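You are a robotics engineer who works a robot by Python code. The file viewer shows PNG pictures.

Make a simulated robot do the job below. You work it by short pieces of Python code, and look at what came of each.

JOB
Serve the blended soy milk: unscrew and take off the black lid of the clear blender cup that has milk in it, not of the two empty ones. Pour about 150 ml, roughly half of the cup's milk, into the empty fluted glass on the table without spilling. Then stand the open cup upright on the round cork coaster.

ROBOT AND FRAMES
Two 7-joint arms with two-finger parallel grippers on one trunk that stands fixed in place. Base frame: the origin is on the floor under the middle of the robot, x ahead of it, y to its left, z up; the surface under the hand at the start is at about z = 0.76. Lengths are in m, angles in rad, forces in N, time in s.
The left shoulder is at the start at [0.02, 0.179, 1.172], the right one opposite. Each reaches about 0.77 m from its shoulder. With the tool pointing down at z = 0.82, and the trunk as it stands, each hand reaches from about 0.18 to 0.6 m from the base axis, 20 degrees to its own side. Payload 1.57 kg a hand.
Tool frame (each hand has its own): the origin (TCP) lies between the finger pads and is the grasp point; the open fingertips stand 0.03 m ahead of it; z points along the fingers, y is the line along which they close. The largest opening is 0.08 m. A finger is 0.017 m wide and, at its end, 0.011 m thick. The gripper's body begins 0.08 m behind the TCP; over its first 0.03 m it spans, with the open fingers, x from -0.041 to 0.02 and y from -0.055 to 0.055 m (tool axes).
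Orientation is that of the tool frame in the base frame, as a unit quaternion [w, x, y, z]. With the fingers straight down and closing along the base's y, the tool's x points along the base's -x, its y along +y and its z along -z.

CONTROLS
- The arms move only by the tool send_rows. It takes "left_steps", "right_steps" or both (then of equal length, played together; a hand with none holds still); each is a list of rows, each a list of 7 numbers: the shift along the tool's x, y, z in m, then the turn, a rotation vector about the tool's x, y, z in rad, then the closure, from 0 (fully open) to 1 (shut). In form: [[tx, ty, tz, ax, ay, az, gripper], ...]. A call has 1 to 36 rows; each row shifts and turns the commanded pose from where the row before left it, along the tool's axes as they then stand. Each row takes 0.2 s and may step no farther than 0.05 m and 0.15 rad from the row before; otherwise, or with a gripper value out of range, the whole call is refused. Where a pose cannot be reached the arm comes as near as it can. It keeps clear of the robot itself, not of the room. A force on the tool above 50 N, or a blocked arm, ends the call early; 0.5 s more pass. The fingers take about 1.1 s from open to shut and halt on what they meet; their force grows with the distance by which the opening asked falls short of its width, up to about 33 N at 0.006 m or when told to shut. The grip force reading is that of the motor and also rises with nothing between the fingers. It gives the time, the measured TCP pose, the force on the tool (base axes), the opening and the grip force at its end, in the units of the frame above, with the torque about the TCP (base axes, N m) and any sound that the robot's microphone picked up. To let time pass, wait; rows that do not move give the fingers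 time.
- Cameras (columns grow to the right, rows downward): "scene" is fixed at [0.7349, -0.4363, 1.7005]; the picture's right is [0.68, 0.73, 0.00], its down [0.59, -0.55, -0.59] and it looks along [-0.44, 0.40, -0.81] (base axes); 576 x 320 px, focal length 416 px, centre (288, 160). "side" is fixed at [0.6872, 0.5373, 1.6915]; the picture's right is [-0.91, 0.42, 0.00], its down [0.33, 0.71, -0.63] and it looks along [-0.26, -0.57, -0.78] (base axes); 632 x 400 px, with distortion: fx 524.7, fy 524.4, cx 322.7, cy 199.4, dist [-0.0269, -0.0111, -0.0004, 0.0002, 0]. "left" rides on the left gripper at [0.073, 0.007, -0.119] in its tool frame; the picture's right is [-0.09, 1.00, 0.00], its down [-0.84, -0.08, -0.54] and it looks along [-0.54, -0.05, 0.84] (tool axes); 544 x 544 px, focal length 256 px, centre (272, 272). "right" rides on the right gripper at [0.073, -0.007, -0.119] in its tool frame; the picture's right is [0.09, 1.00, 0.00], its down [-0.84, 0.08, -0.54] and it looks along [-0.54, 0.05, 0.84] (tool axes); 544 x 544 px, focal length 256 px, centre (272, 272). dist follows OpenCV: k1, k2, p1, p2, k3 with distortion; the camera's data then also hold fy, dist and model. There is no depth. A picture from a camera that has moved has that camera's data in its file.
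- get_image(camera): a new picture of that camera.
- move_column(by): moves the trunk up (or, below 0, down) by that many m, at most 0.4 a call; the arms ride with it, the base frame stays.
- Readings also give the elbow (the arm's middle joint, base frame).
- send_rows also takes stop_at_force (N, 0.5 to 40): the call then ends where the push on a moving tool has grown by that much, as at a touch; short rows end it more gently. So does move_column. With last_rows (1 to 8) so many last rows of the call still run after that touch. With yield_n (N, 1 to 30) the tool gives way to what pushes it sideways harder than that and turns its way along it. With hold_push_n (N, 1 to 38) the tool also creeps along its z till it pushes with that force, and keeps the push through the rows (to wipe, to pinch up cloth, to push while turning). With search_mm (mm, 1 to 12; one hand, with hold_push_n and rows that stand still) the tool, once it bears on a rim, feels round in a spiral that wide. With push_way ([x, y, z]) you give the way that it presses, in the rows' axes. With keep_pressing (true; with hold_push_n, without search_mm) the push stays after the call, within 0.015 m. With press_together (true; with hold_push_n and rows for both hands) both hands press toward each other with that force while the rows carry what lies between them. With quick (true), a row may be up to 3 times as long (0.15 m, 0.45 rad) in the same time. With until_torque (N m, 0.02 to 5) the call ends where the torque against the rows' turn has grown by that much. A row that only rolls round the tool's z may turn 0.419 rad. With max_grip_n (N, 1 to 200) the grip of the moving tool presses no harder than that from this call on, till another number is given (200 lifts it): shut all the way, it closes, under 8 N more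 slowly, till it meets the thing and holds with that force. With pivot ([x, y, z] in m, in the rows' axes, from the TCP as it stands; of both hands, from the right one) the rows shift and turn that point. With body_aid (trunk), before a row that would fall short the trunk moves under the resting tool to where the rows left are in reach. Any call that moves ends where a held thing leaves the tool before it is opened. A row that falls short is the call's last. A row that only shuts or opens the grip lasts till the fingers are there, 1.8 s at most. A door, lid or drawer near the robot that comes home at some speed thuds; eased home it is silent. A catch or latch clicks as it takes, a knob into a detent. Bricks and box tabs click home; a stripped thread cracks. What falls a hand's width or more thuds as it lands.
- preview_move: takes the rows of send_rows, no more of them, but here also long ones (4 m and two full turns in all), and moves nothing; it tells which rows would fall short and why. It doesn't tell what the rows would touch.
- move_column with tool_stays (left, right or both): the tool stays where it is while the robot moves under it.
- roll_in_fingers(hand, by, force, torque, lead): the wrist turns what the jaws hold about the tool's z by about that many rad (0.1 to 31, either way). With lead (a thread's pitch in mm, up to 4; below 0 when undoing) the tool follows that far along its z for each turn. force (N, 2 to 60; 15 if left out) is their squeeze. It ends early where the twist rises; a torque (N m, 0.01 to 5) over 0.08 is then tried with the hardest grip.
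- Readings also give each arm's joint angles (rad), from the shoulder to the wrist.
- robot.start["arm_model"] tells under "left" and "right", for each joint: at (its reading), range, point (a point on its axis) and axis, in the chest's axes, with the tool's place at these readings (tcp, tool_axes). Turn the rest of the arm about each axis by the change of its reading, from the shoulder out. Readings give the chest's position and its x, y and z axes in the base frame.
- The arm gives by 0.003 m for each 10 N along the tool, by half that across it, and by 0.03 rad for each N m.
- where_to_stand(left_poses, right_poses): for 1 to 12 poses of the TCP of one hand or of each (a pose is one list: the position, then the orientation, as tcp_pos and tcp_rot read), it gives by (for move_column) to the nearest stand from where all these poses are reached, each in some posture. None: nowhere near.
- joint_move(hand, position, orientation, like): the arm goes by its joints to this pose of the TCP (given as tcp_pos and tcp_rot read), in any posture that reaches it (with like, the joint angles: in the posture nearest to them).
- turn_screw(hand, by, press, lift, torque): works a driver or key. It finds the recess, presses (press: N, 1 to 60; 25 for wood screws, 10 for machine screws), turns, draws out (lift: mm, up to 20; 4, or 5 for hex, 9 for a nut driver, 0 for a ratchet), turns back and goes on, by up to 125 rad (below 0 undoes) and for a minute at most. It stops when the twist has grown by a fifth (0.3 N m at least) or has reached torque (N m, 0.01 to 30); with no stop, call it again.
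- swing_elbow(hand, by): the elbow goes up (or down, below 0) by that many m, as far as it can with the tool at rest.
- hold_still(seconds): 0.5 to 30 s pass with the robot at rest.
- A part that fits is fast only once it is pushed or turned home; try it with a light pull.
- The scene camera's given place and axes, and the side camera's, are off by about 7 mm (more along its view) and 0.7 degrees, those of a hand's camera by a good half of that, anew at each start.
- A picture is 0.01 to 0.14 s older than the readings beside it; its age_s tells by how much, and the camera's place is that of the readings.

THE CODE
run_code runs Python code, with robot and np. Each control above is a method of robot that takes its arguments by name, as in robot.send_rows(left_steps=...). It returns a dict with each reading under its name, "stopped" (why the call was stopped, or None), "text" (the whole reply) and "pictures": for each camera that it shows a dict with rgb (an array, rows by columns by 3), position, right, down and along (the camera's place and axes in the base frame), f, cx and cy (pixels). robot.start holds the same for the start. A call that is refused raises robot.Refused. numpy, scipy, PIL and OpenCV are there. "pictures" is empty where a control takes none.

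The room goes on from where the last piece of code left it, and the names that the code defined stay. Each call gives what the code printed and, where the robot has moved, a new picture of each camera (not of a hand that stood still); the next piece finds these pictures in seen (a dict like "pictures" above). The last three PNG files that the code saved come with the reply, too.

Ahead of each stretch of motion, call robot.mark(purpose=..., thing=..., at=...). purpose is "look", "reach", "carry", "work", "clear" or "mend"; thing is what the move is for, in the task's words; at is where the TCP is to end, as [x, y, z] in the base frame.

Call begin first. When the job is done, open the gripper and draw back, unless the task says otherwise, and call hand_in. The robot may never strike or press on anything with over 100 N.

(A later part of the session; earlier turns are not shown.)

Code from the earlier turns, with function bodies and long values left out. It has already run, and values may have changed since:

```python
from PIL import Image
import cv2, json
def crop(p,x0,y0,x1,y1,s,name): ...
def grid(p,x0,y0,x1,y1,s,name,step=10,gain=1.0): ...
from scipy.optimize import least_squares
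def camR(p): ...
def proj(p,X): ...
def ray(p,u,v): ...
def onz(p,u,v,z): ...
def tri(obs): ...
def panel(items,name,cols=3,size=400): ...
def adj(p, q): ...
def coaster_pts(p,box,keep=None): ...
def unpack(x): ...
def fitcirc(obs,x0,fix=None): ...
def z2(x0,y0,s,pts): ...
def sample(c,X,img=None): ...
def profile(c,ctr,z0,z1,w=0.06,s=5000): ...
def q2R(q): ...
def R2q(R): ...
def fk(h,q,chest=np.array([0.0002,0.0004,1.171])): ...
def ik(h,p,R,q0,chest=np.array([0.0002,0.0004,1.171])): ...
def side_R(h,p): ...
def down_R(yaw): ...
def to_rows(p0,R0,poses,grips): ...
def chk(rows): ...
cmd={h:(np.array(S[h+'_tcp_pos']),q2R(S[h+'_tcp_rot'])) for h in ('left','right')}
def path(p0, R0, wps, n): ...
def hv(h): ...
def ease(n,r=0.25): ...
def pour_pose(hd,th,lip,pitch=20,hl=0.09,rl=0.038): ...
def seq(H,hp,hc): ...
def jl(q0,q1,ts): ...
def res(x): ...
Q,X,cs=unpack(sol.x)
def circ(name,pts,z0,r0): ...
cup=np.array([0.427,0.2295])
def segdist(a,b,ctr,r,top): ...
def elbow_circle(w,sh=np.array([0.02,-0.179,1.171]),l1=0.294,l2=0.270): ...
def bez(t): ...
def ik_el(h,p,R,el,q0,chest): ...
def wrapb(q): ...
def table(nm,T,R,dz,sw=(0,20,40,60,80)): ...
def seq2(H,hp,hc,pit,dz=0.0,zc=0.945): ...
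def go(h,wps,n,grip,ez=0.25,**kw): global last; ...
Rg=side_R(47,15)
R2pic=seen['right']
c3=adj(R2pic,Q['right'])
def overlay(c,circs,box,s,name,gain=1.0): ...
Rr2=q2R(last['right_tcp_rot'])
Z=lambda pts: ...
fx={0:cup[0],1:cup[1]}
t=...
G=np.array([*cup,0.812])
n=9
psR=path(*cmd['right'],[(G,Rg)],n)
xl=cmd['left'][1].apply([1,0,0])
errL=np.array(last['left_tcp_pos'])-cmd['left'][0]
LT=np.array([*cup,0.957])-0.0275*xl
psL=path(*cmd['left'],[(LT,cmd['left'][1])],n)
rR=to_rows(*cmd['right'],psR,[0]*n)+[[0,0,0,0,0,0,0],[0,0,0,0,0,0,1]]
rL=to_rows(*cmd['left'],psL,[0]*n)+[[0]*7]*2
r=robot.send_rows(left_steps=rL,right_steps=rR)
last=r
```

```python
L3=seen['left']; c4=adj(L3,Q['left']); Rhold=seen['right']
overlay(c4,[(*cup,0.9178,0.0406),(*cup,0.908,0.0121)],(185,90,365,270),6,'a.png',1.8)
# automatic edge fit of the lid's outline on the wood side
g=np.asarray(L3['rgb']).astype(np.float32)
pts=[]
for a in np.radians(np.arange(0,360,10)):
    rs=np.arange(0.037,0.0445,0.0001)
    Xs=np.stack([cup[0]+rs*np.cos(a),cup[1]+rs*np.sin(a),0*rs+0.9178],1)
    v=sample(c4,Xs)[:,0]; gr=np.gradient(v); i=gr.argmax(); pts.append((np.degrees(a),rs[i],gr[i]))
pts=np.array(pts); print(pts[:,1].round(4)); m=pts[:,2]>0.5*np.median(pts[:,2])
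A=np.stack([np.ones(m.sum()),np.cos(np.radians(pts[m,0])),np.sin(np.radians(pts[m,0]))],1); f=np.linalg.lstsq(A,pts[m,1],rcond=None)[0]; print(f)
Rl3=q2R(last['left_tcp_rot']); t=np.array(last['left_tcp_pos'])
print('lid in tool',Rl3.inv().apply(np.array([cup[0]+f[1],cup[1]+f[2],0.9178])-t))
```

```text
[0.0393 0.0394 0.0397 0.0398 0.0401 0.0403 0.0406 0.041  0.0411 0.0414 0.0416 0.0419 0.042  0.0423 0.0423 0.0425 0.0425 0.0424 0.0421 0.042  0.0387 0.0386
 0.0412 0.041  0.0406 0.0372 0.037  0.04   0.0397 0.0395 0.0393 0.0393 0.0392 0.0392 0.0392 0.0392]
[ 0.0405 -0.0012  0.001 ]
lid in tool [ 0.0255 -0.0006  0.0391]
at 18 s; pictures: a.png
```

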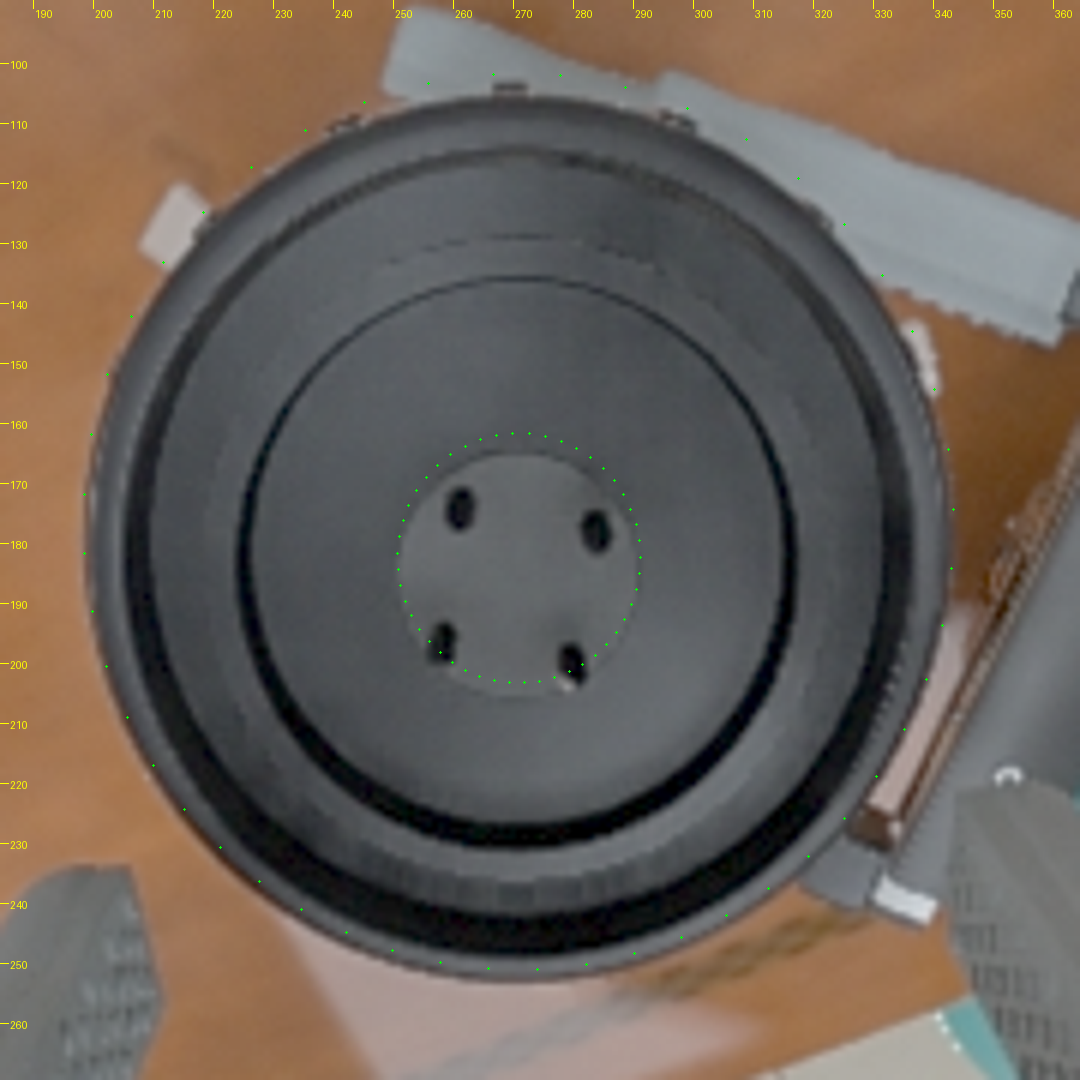

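```python
lidc=np.array([cup[0]+f[1],cup[1]+f[2]])
print('right camera box corner from axis',[np.linalg.norm(onz(c4,u,v,0.925)[:2]-lidc).round(3) for u,v in ((397,247),(428,228),(425,282))])
rows=[[-0.001,-0.0006,0.004,0,0,0,0]]+[[0,0,0.005,0,0,0,0]]*5+[[0.0005,0,0.004,0,0,0,0],[0.001,0,0.002,0,0,0,0]]+[[0.0008,0,0,0,0,0,0]]*11
robot.mark(purpose="reach",thing="black lid of the blender cup with milk",at=[float(v) for v in np.r_[lidc,0.922]-0.02*xl])
r=robot.send_rows(left_steps=rows,stop_at_force=3.0); print(r['stopped']); print(r['text']); last=r
t=np.array(r['left_tcp_pos']); Rl3=q2R(r['left_tcp_rot']); print('lid in tool',Rl3.inv().apply(np.r_[lidc,0.9178]-t), 'force tool',Rl3.inv().apply(r['left_wrist_force']))
```

```text
right camera box corner from axis [np.float64(0.084), np.float64(0.095), np.float64(0.119)]
stopped in row 18 (left hand): the force on the tool changed by as much as was asked; the commanded pose now lies on the row's line, as far along as the tool got
clock: 21.7
left_tcp_pos: [0.4089, 0.2379, 0.9227]
left_tcp_rot: [0.0, 0.985, -0.172, -0.001]
left_wrist_force: [-0.7, -0.5, 0.1]
left_wrist_torque: [-0.02, -0.01, -0.03]
left_width: 0.0799
left_finger_force: 0.1
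left_joint angles: [1.504, 0.998, -1.614, 1.791, 1.517, -1.484, -2.693]
left_elbow: [0.2, 0.4117, 1.1565]
right_tcp_pos: [0.4275, 0.2302, 0.8128]
right_tcp_rot: [-0.243, 0.728, 0.319, 0.556]
right_wrist_force: [-0.6, 0.5, 0.2]
right_wrist_torque: [-0.02, -0.06, 0.01]
right_width: 0.0682
right_finger_force: 32.8
right_joint angles: [0.909, 0.021, -1.84, 1.288, -0.696, -0.634, -1.262]
right_elbow: [0.2477, -0.1592, 0.9864]
left joints allow a turn about the tool's z of: [0.175, -5.585]
trunk travel left (down, up): [-0.225, 0.345]
chest position: [0.0005, -0.0014, 1.1706]
chest axes: [[1.0, 0.0, 0.0], [0.0, 1.0, 0.0], [0.0, 0.0, 1.0]]
stopped in row 18 (left hand): the force on the tool changed by as much as was asked; the commanded pose now lies on the row's line, as far along as the tool got
lid in tool [0.0184 0.0012 0.0049] force tool [-0.4893  0.7077 -0.0988]
at 22 s; pictures: scene, left, side
```

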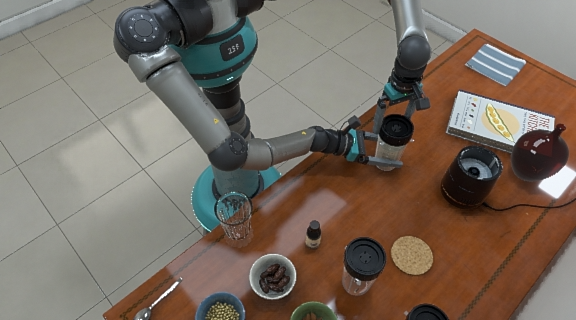

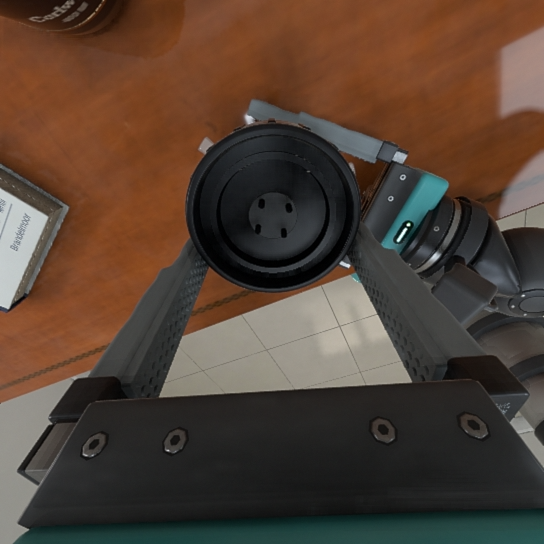

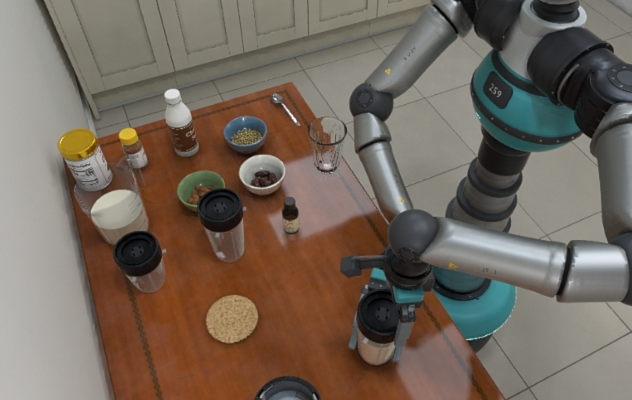

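```python
def lidfit(pic,r,z=0.9178,c0=None,skip=()):
    c=adj(pic,Q['left']); c0=np.array(lidc if c0 is None else c0)
    for it in range(2):
        pts=[]
        for a in np.radians(np.arange(0,360,8)):
            rs=np.arange(0.0375,0.0445,0.0001)
            Xs=np.stack([c0[0]+rs*np.cos(a),c0[1]+rs*np.sin(a),0*rs+z],1)
            v=sample(c,Xs)[:,0]; gr=np.gradient(v); i=gr.argmax(); pts.append((a,rs[i],gr[i]))
        pts=np.array(pts); m=pts[:,2]>0.5*np.median(pts[:,2])
        A=np.stack([np.ones(m.sum()),np.cos(pts[m,0]),np.sin(pts[m,0])],1)
        f=least_squares(lambda x:(A@x-pts[m,1])*1e3,[0.04,0,0],loss='soft_l1',f_scale=0.2).x; c0=c0+f[1:]
    Rt=q2R(r['left_tcp_rot']); t=np.array(r['left_tcp_pos'])
    return c0,f[0],Rt.inv().apply(np.r_[c0,z]-t)
print('before',lidfit(seen['left'],last))
r=robot.send_rows(left_steps=[[0,0,0,0,0,0,1]]); print(r['text']); last=r
L4=robot.get_image(camera='left'); print(L4.keys())
L4=L4['pictures']['left']
print('after',lidfit(L4,last))
grid(L4,170,105,390,310,5,'a.png',gain=1.8)
```

```text
before (array([0.428 , 0.2294]), np.float64(0.04047575335745026), array([0.0209, 0.0016, 0.0049]))
clock: 22.6
left_tcp_pos: [0.4092, 0.238, 0.9228]
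left_tcp_rot: [0.003, 0.985, -0.172, -0.002]
left_wrist_force: [-2.8, -2.7, 2.4]
left_mean force: [-1.15, -1.71, 0.87]
left_wrist_torque: [-0.15, 0.19, 0.06]
left_width: 0.0787
left_finger_force: 32.7
left_joint angles: [1.504, 0.998, -1.613, 1.785, 1.52, -1.484, -2.698]
left_elbow: [0.2, 0.4117, 1.1565]
right_tcp_pos: [0.4276, 0.2304, 0.8128]
right_tcp_rot: [-0.242, 0.729, 0.318, 0.556]
right_wrist_force: [0.1, 1.1, 0.0]
right_mean force: [0.44, 0.99, -0.15]
right_wrist_torque: [0.0, -0.04, -0.08]
right_width: 0.0682
right_finger_force: 32.2
right_joint angles: [0.911, 0.019, -1.84, 1.286, -0.689, -0.637, -1.265]
right_elbow: [0.2452, -0.1584, 0.989]
left joints allow a turn about the tool's z of: [0.175, -5.585]
trunk travel left (down, up): [-0.225, 0.345]
chest position: [0.0002, -0.0015, 1.1706]
chest axes: [[1.0, 0.0, 0.0002], [0.0, 1.0, 0.0001], [-0.0002, -0.0001, 1.0]]
dict_keys(['stopped', 'text', 'taken', 'pictures'])
after (array([0.4282, 0.2298]), np.float64(0.04058446843766878), array([0.0206, 0.0013, 0.0049]))
at 23 s; pictures: scene, side, a.png
```

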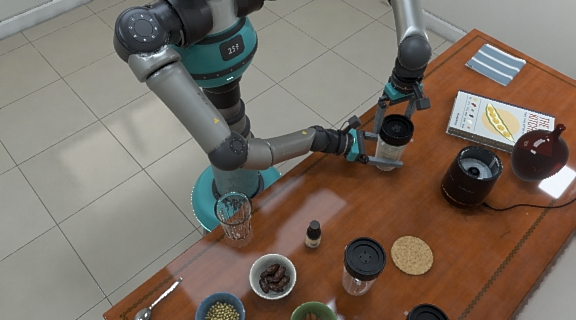

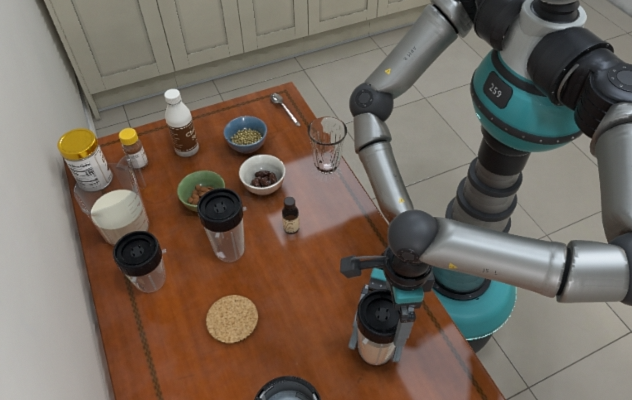

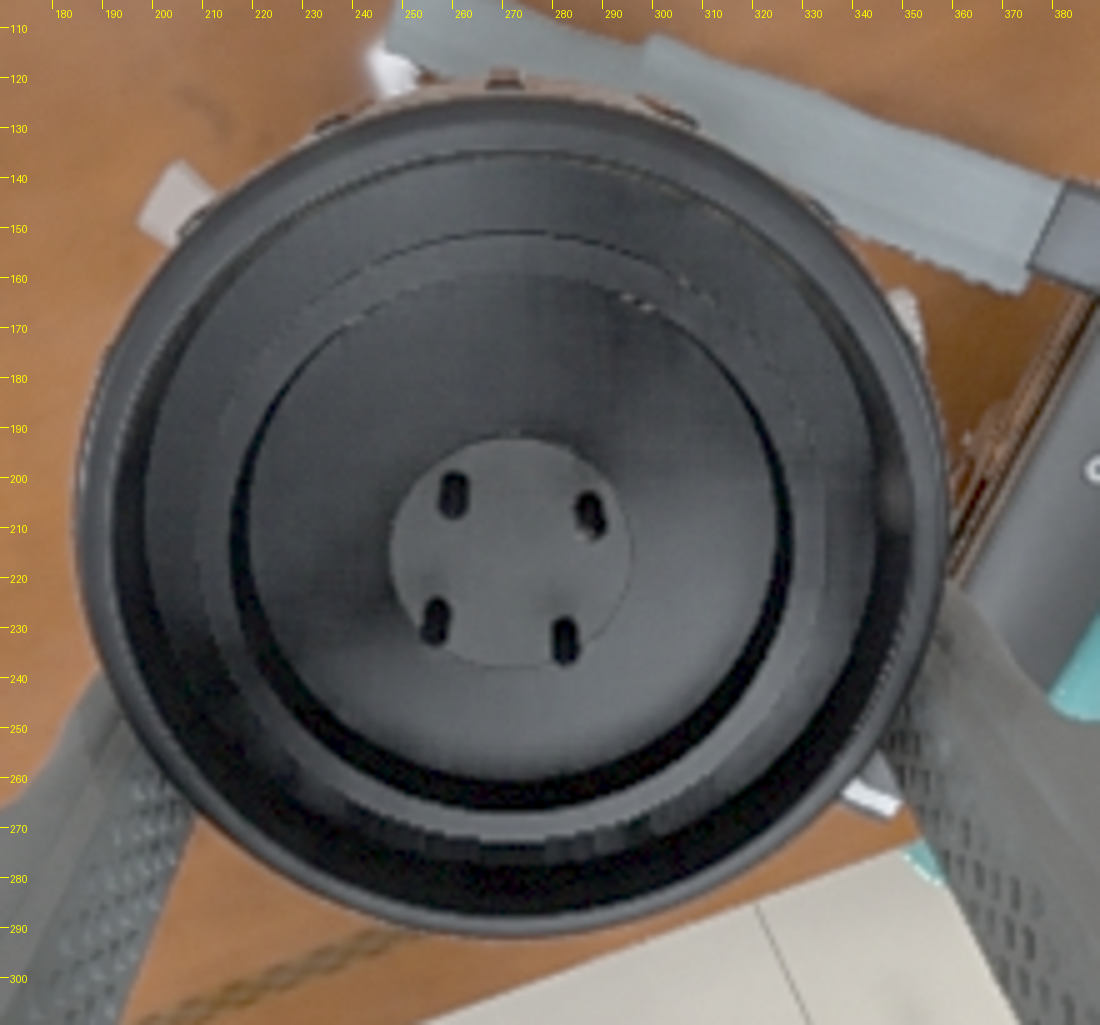

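```python
robot.mark(purpose="work",thing="black lid of the blender cup with milk: unscrew",at=[0.428,0.2296,0.925])
lead=0.003
angs=[0.03,0.06,0.08,0.1,0.1,0.1,0.08,0.05]
rows=[[0,0,-lead*a/(2*np.pi),0,0,-a,1] for a in angs]
r=robot.send_rows(left_steps=rows,pivot=[0.020,0,0]); print(r['stopped']); print(r['text']); last=r
L5=robot.get_image(camera='left')['pictures']['left']; R5=robot.get_image(camera='right')['pictures']['right']
print(lidfit(L5,last))
im=Image.new('RGB',(1424,820)); im.paste(grid(L5,170,105,390,310,4,None,gain=1.8),(0,0)); im.paste(Image.fromarray(np.asarray(R5['rgb']).astype(np.uint8)),(880,0)); im.save('a.png')
```

```text
None
clock: 24.5
left_tcp_pos: [0.4072, 0.2262, 0.9233]
left_tcp_rot: [0.001, 0.992, 0.123, -0.002]
left_wrist_force: [-1.2, -3.8, 1.8]
left_wrist_torque: [-0.14, 0.22, -0.1]
left_width: 0.0787
left_finger_force: 32.4
left_joint angles: [1.48, 0.976, -1.58, 1.801, 1.506, -1.497, -2.07]
left_elbow: [0.2058, 0.4055, 1.1567]
right_tcp_pos: [0.4275, 0.2305, 0.8127]
right_tcp_rot: [-0.244, 0.727, 0.32, 0.556]
right_wrist_force: [0.0, 1.3, 0.3]
right_wrist_torque: [-0.08, -0.04, 0.11]
right_width: 0.068
right_finger_force: 31.8
right_joint angles: [0.913, 0.021, -1.84, 1.286, -0.691, -0.632, -1.265]
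right_elbow: [0.2452, -0.1584, 0.989]
left joints allow a turn about the tool's z of: [0.873, -5.061]
trunk travel left (down, up): [-0.225, 0.345]
chest position: [0.0003, -0.0016, 1.1706]
chest axes: [[1.0, 0.0, 0.0002], [0.0, 1.0, 0.0002], [-0.0002, -0.0002, 1.0]]
(array([0.4268, 0.2309]), np.float64(0.04061890411338518), array([0.0202, 0.0002, 0.0054]))
at 24 s; pictures: scene, left, side, a.png
```

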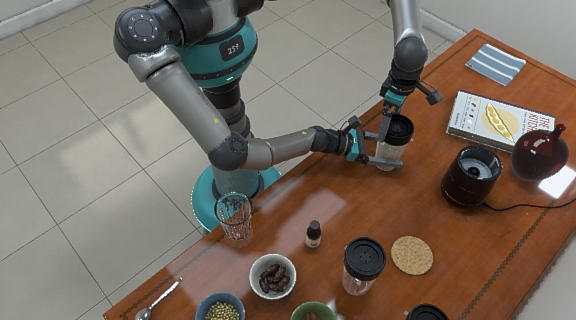

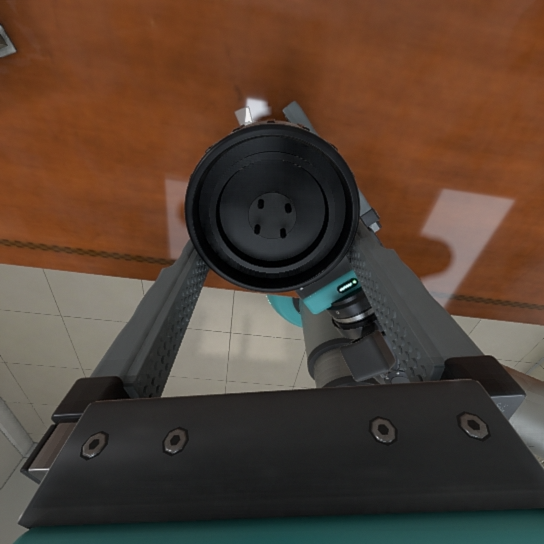

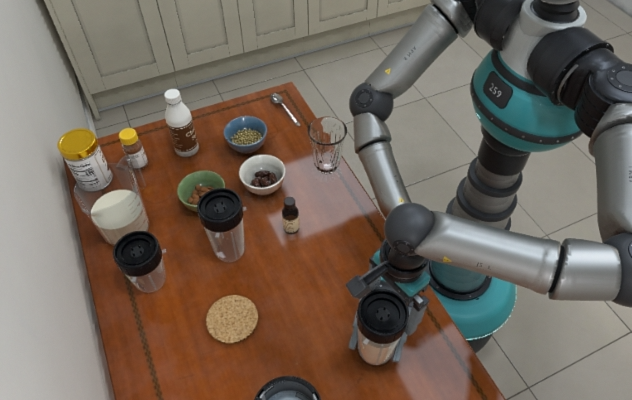

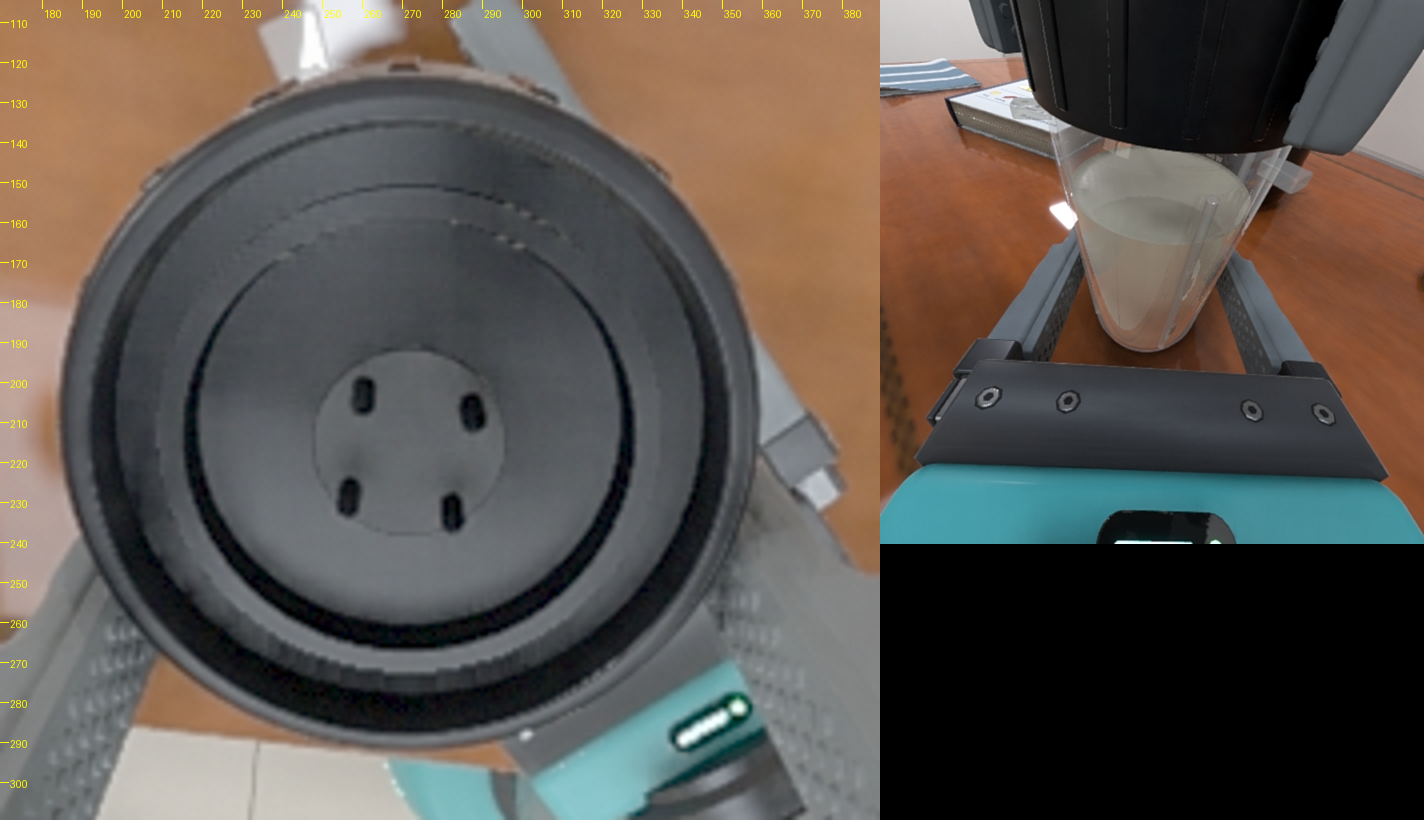

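```python
lead=0.0045
angs=[0.05,0.1]+[0.14]*16+[0.1,0.05]
rows=[[0,0,-lead*a/(2*np.pi),0,0,-a,1] for a in angs]; print(sum(angs))
r=robot.send_rows(left_steps=rows,pivot=[0.020,0,0]); print(r['stopped']); print(r['text']); last=r
L5=robot.get_image(camera='left')['pictures']['left']; R5=robot.get_image(camera='right')['pictures']['right']
print(lidfit(L5,last,z=r['left_tcp_pos'][2]-0.005))
im=Image.new('RGB',(1424,820)); im.paste(grid(L5,170,105,390,310,4,None,gain=1.8),(0,0)); im.paste(Image.fromarray(np.asarray(R5['rgb']).astype(np.uint8)),(880,0)); im.save('a.png')
```

```text
2.54
None
clock: 28.7
left_tcp_pos: [0.4478, 0.2232, 0.9251]
left_tcp_rot: [0.001, 0.176, 0.984, -0.001]
left_wrist_force: [2.0, -2.8, 2.0]
left_wrist_torque: [0.03, 0.0, -0.07]
left_width: 0.0787
left_finger_force: 32.7
left_joint angles: [1.428, 0.866, -1.504, 1.6, 1.478, -1.529, 0.379]
left_elbow: [0.2282, 0.3816, 1.1475]
right_tcp_pos: [0.4265, 0.2298, 0.8126]
right_tcp_rot: [-0.243, 0.727, 0.32, 0.556]
right_wrist_force: [-1.4, 2.7, -0.6]
right_wrist_torque: [-0.04, -0.12, 0.08]
right_width: 0.068
right_finger_force: 31.8
right_joint angles: [0.897, 0.016, -1.836, 1.265, -0.721, -0.623, -1.248]
right_elbow: [0.2429, -0.1588, 0.9867]
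left joints allow a turn about the tool's z of: [3.316, -2.618]
trunk travel left (down, up): [-0.225, 0.345]
chest position: [0.0001, -0.0015, 1.1757]
chest axes: [[1.0, 0.0, 0.0], [0.0, 1.0, 0.0], [0.0, 0.0, 1.0]]
(array([0.4275, 0.2289]), np.float64(0.040781459878321574), array([ 0.021 , -0.0017,  0.005 ]))
at 29 s; pictures: scene, left, side, a.png
```

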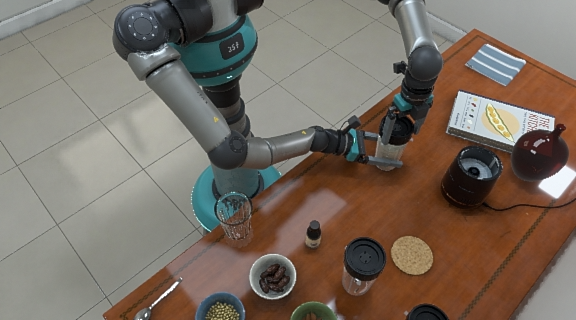

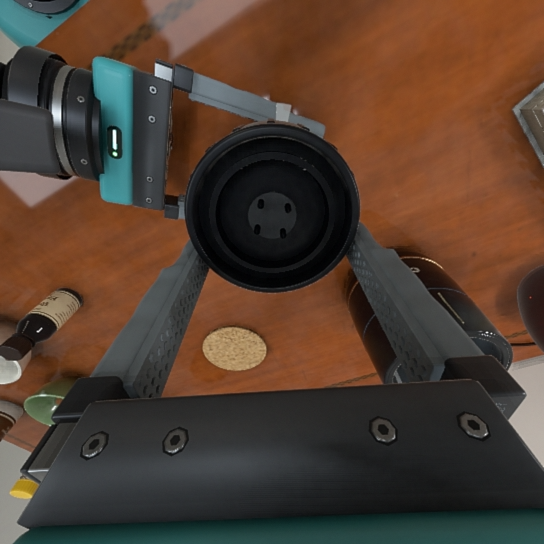

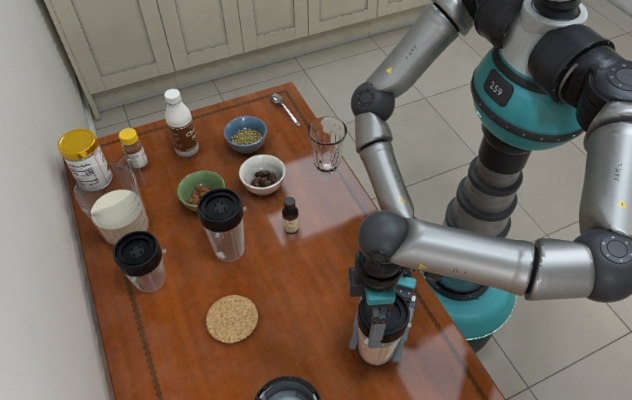

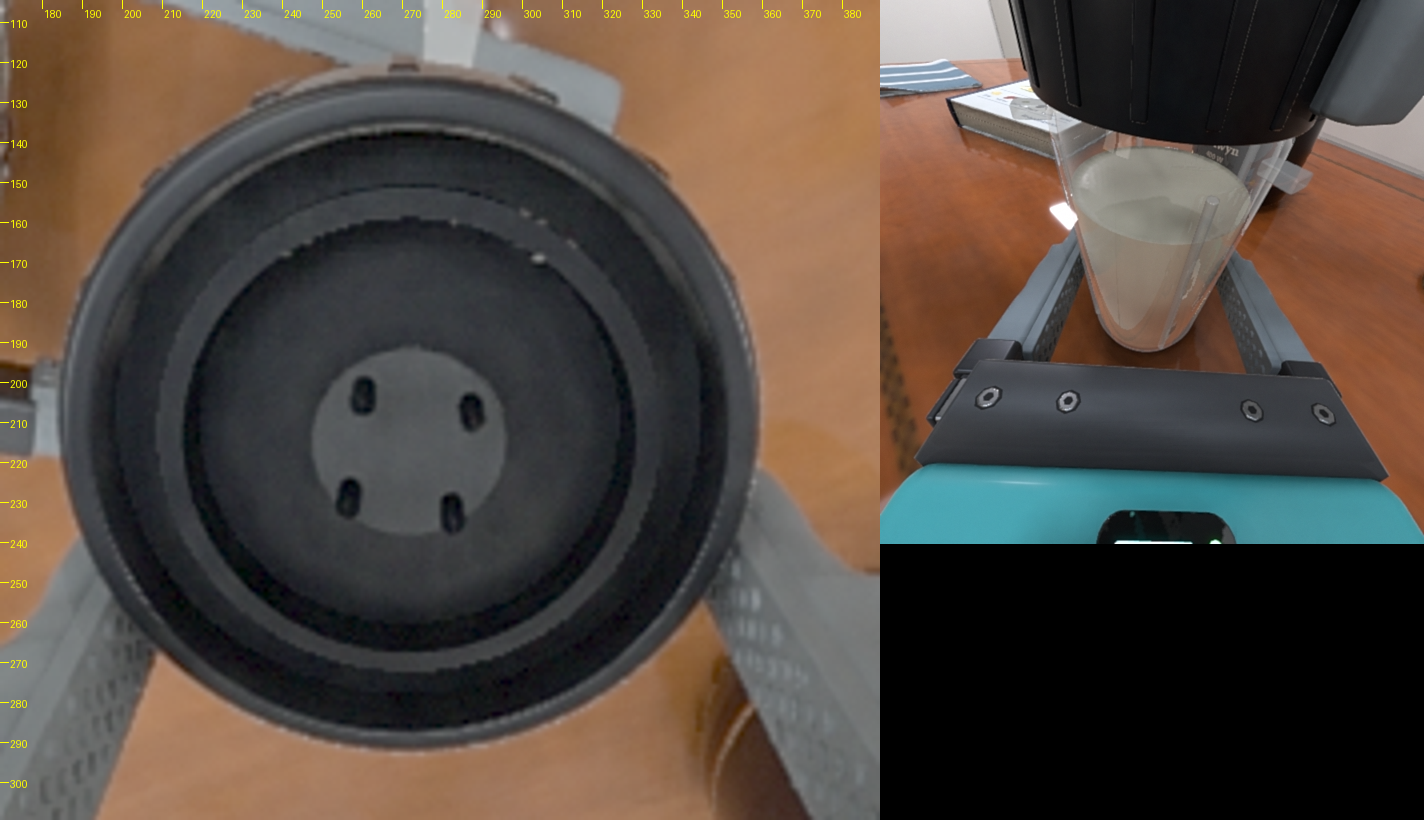

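```python
Rl3=q2R(last['left_tcp_rot'])
angs=[0.05,0.1]+[0.14]*16+[0.09,0.04]
rows=[[0,0,-0.006*a/(2*np.pi),0,0,-a,1] for a in angs]; print(sum(angs))
c=Rl3.inv().apply([0.0004,-0.0007,0]); rows[0][0]+=c[0]; rows[0][1]+=c[1]
r=robot.send_rows(left_steps=rows,pivot=[0.020,0,0]); print(r['stopped']); print(r['text']); last=r
r=robot.send_rows(left_steps=[[0,0,-0.001,0,0,0,1]]*5,stop_at_force=4.0); print(r['stopped']); print(r['text']); last=r
L5=robot.get_image(camera='left')['pictures']['left']; R5=robot.get_image(camera='right')['pictures']['right']
im=Image.new('RGB',(1424,820)); im.paste(grid(L5,170,105,390,310,4,None,gain=1.8),(0,0)); im.paste(Image.fromarray(np.asarray(R5['rgb']).astype(np.uint8)),(880,0)); im.save('a.png')
```

```text
2.52
None
clock: 33.0
left_tcp_pos: [0.4142, 0.2472, 0.9275]
left_tcp_rot: [-0.001, 0.885, -0.465, 0.0]
left_wrist_force: [1.0, 0.9, 4.0]
left_wrist_torque: [-0.07, -0.03, -0.03]
left_width: 0.0787
left_finger_force: 32.9
left_joint angles: [1.374, 0.998, -1.429, 1.754, 1.459, -1.566, 2.923]
left_elbow: [0.1996, 0.4089, 1.1425]
right_tcp_pos: [0.4273, 0.2298, 0.8124]
right_tcp_rot: [-0.243, 0.728, 0.319, 0.556]
right_wrist_force: [-0.9, -1.1, -0.2]
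right_wrist_torque: [0.03, 0.0, 0.14]
right_width: 0.068
right_finger_force: 31.8
right_joint angles: [0.904, 0.021, -1.836, 1.283, -0.703, -0.63, -1.26]
right_elbow: [0.2425, -0.1559, 0.9874]
left joints allow a turn about the tool's z of: [5.934, 0.0]
trunk travel left (down, up): [-0.229, 0.341]
chest position: [-0.0008, 0.0004, 1.1734]
chest axes: [[1.0, 0.0, 0.0001], [0.0, 1.0, 0.0], [-0.0001, 0.0, 1.0]]
stopped in row 5 (left hand): the force on the tool changed by as much as was asked; the commanded pose now lies on the row's line, as far along as the tool got
clock: 34.4
left_tcp_pos: [0.4159, 0.2466, 0.9269]
left_tcp_rot: [-0.002, 0.885, -0.466, -0.001]
left_wrist_force: [0.6, 0.9, -0.6]
left_wrist_torque: [0.0, 0.01, 0.04]
left_width: 0.0787
left_finger_force: 32.9
left_joint angles: [1.374, 0.997, -1.429, 1.751, 1.459, -1.567, 2.92]
left_elbow: [0.2002, 0.4077, 1.1426]
right_tcp_pos: [0.4277, 0.2299, 0.8124]
right_tcp_rot: [-0.244, 0.728, 0.318, 0.556]
right_wrist_force: [0.4, -0.4, -0.6]
right_wrist_torque: [0.06, -0.01, 0.0]
right_width: 0.068
right_finger_force: 32.0
right_joint angles: [0.904, 0.021, -1.836, 1.281, -0.703, -0.632, -1.258]
right_elbow: [0.2425, -0.1559, 0.9874]
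left joints allow a turn about the tool's z of: [5.934, 0.0]
trunk travel left (down, up): [-0.226, 0.344]
chest position: [-0.0006, 0.0005, 1.1735]
chest axes: [[1.0, 0.0, -0.0001], [0.0, 1.0, -0.0001], [0.0001, 0.0001, 1.0]]
stopped in row 5 (left hand): the force on the tool changed by as much as was asked; the commanded pose now lies on the row's line, as far along as the tool got
at 34 s; pictures: scene, left, side, a.png
```

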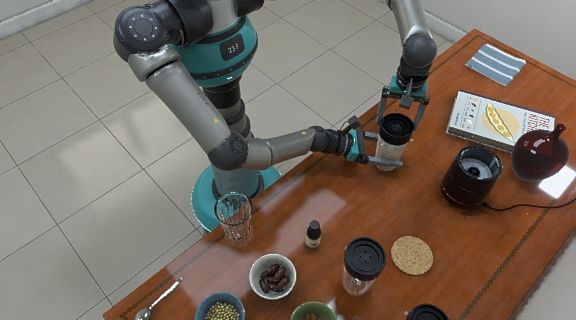

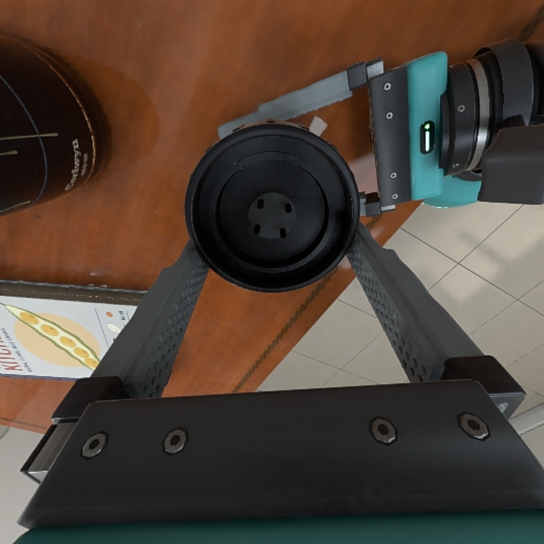

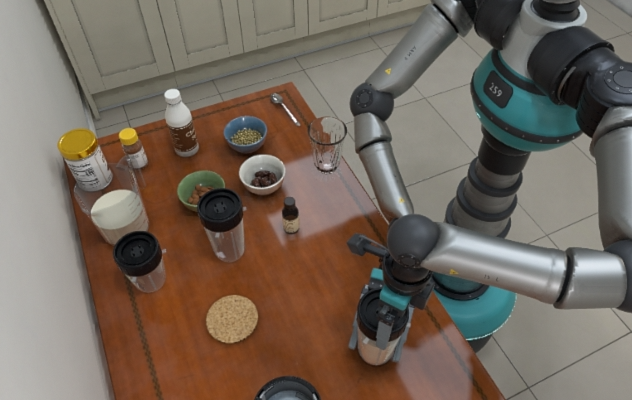

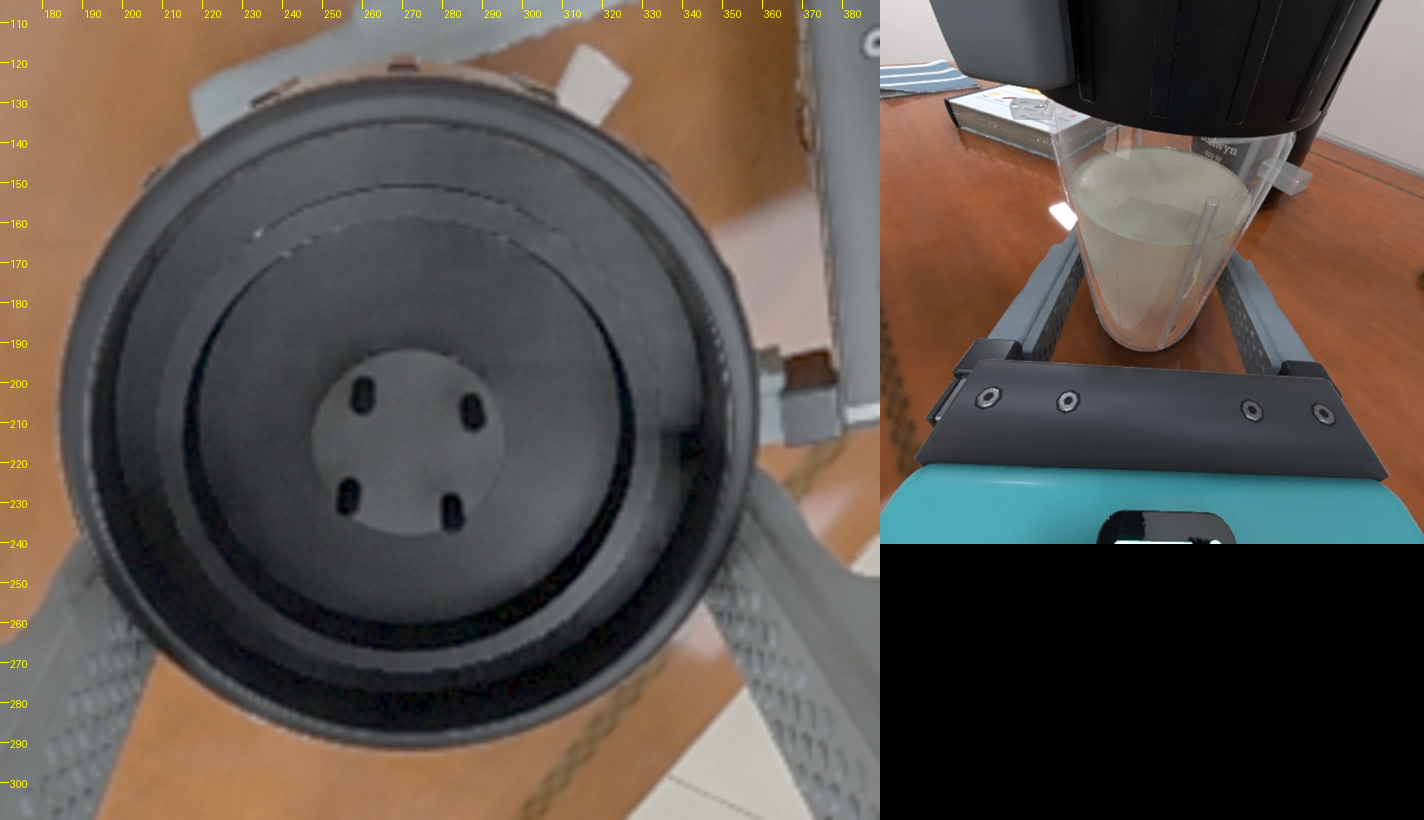

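```python
rows=[[0,0,-d,0,0,0,1] for d in (0.001,0.001,0.001,0.001,0.001,0.0015,0.002,0.003,0.004,0.005,0.005,0.005,0.005)]
r=robot.send_rows(left_steps=rows,stop_at_force=4.5); print(r['stopped']); print(r['text']); last=r
R5=robot.get_image(camera='right')['pictures']['right']
Image.fromarray(np.asarray(R5['rgb']).astype(np.uint8)).save('a.png')
```

```text
stopped in row 4 (left hand): the force on the tool changed by as much as was asked; the commanded pose now lies on the row's line, as far along as the tool got
clock: 35.7
left_tcp_pos: [0.4163, 0.2464, 0.927]
left_tcp_rot: [-0.001, 0.885, -0.466, -0.001]
left_wrist_force: [0.0, 0.8, -0.7]
left_wrist_torque: [0.06, 0.05, 0.01]
left_width: 0.0787
left_finger_force: 32.7
left_joint angles: [1.374, 0.993, -1.428, 1.747, 1.459, -1.569, 2.918]
left_elbow: [0.2006, 0.4045, 1.1422]
right_tcp_pos: [0.4274, 0.2287, 0.813]
right_tcp_rot: [-0.245, 0.728, 0.318, 0.555]
right_wrist_force: [0.1, -1.2, -0.3]
right_wrist_torque: [-0.08, 0.02, -0.07]
right_width: 0.068
right_finger_force: 32.1
right_joint angles: [0.904, 0.021, -1.836, 1.281, -0.7, -0.63, -1.258]
right_elbow: [0.2425, -0.1559, 0.9874]
left joints allow a turn about the tool's z of: [5.934, 0.0]
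trunk travel left (down, up): [-0.226, 0.344]
chest position: [-0.0006, 0.0005, 1.1735]
chest axes: [[1.0, 0.0, -0.0001], [0.0, 1.0, -0.0001], [0.0001, 0.0001, 1.0]]
stopped in row 4 (left hand): the force on the tool changed by as much as was asked; the commanded pose now lies on the row's line, as far along as the tool got
at 36 s; pictures: scene, side, a.png
```

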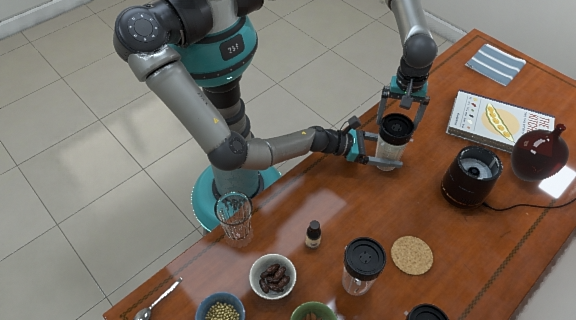

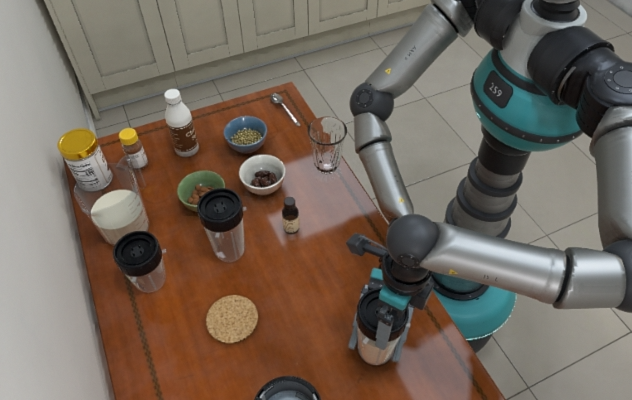

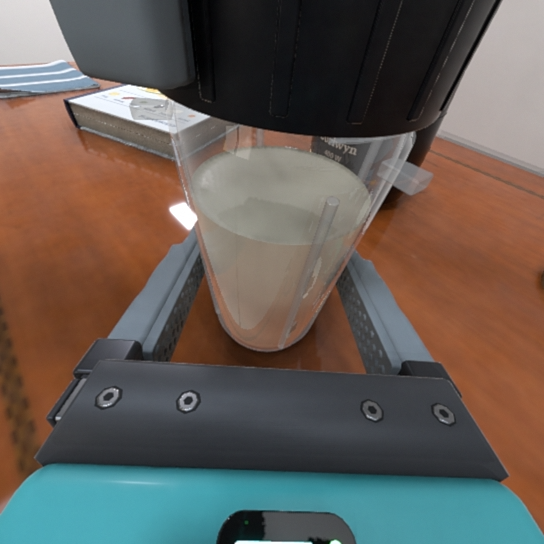

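```python
robot.mark(purpose="work",thing="black lid of the blender cup with milk: new grip for the second stroke",at=[0.408,0.224,0.927])
r=robot.send_rows(left_steps=[[0,0,0,0,0,0,0],[-0.004,0,0,0,0,0,0],[-0.005,0,0,0,0,0,0]]); print(r['stopped'],r['left_width'],r['left_tcp_pos'],r['left_wrist_force'])
assert not r['stopped'] and r['left_width']>0.0795
angs=[0.06,0.12]+[0.149]*32+[0.12,0.06]
r=robot.send_rows(left_steps=[[0,0,0,0,0,a,0] for a in angs],pivot=[0.0295,0,0]); print(r['stopped']); print(r['text']); last=r
L5=robot.get_image(camera='left')['pictures']['left']
print(lidfit(L5,last,z=0.9222,c0=[0.4275,0.2295]))
grid(L5,170,80,390,290,4,'a.png',gain=1.8)
```

```text
None 0.0803 [0.4113, 0.2546, 0.9278] [0.0, -0.2, -0.1]
None
clock: 44.3
left_tcp_pos: [0.3989, 0.2242, 0.926]
left_tcp_rot: [0.0, 0.996, 0.088, -0.003]
left_wrist_force: [0.7, 1.2, 0.4]
left_wrist_torque: [0.01, 0.02, -0.01]
left_width: 0.0803
left_finger_force: 0.0
left_joint angles: [1.447, 0.993, -1.525, 1.847, 1.492, -1.534, -2.112]
left_elbow: [0.2005, 0.412, 1.1491]
right_tcp_pos: [0.4274, 0.2288, 0.813]
right_tcp_rot: [-0.244, 0.729, 0.318, 0.555]
right_wrist_force: [-0.2, -0.5, -0.2]
right_wrist_torque: [-0.08, -0.05, -0.01]
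right_width: 0.068
right_finger_force: 32.1
right_joint angles: [0.909, 0.023, -1.836, 1.29, -0.689, -0.635, -1.267]
right_elbow: [0.2456, -0.1618, 0.9853]
left joints allow a turn about the tool's z of: [0.873, -5.061]
trunk travel left (down, up): [-0.226, 0.344]
chest position: [0.0007, 0.0005, 1.1717]
chest axes: [[1.0, 0.0, 0.0], [0.0, 1.0, -0.0001], [0.0, 0.0001, 1.0]]
(array([0.4261, 0.2306]), np.float64(0.04080627706980611), array([ 0.0279, -0.0015,  0.0036]))
at 44 s; pictures: scene, left, side, a.png
```

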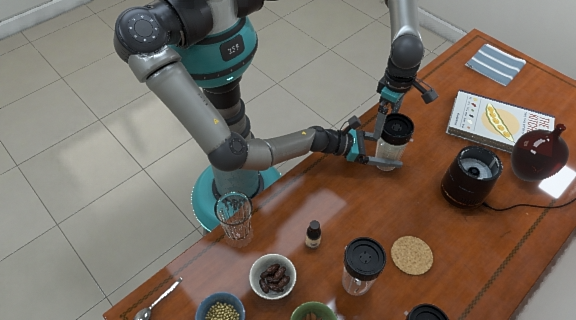

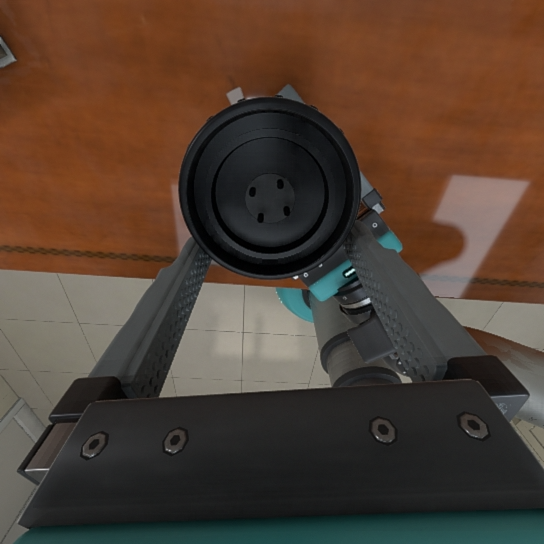

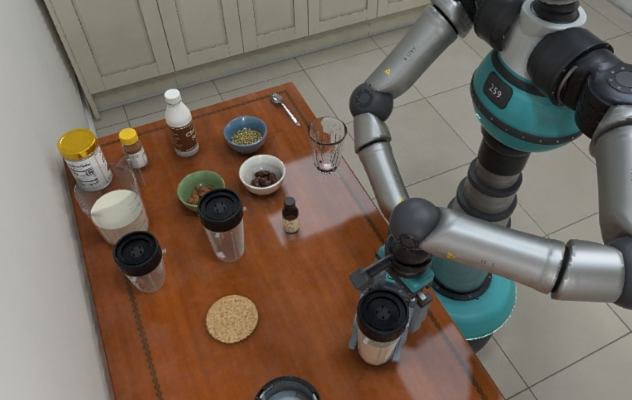

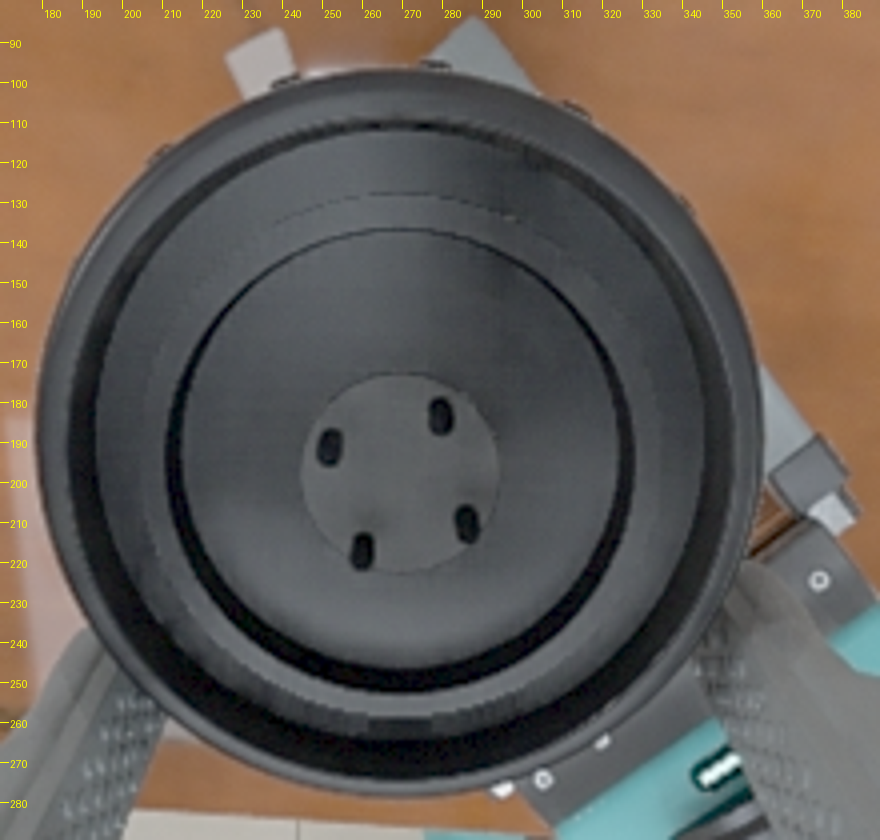

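```python
rows=[[0.0025,-0.0006,0,0,0,0,0],[0.0025,-0.0004,0,0,0,0,0],[0.0015,0,0,0,0,0,0],[0.001,0,0,0,0,0,0],[0,0,0,0,0,0,0],[0,0,0,0,0,0,1]]
r=robot.send_rows(left_steps=rows); print(r['stopped'],r['left_width'],r['left_finger_force'],r['left_tcp_pos'],r['left_wrist_force'],r['right_wrist_force'])
assert not r['stopped'] and r['left_width']>0.077 and np.linalg.norm(r['left_wrist_force'])<10
robot.mark(purpose="work",thing="black lid of the blender cup with milk: unscrew",at=[0.447,0.222,0.93])
angs=[0.05,0.1]+[0.14]*16+[0.1,0.05]
rows=[[0,0,-(0.0046/(2*np.pi)+0.0025/2.54)*a,0,0,-a,1] for a in angs]
r=robot.send_rows(left_steps=rows,pivot=[0.0203,0,0]); print(r['stopped']); print(r['text']); last=r
R5=robot.get_image(camera='right')['pictures']['right']
Image.fromarray(np.asarray(R5['rgb']).astype(np.uint8)).save('a.png')
```

```text
None 0.0775 32.6 [0.4057, 0.2274, 0.9274] [1.5, -2.1, -0.3] [-0.6, 1.1, 0.2]
None
clock: 50.8
left_tcp_pos: [0.4496, 0.2202, 0.9351]
left_tcp_rot: [0.013, 0.209, 0.978, -0.001]
left_wrist_force: [11.3, -4.7, 4.1]
left_wrist_torque: [-0.13, -0.3, -0.1]
left_width: 0.0548
left_finger_force: 30.6
left_joint angles: [1.445, 0.871, -1.477, 1.623, 1.478, -1.548, 0.326]
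left_elbow: [0.2284, 0.3837, 1.149]
right_tcp_pos: [0.4209, 0.2315, 0.8125]
right_tcp_rot: [-0.242, 0.721, 0.331, 0.558]
right_wrist_force: [-12.3, 3.3, 0.7]
right_wrist_torque: [-0.5, -0.83, 0.1]
right_width: 0.0676
right_finger_force: 31.1
right_joint angles: [0.909, 0.021, -1.847, 1.304, -0.696, -0.644, -1.286]
right_elbow: [0.2397, -0.1559, 0.985]
left joints allow a turn about the tool's z of: [3.316, -2.618]
trunk travel left (down, up): [-0.226, 0.344]
chest position: [-0.0008, 0.001, 1.1705]
chest axes: [[1.0, 0.0, 0.0002], [0.0, 1.0, 0.0002], [-0.0002, -0.0002, 1.0]]
at 51 s; pictures: scene, right, left, side, a.png
```

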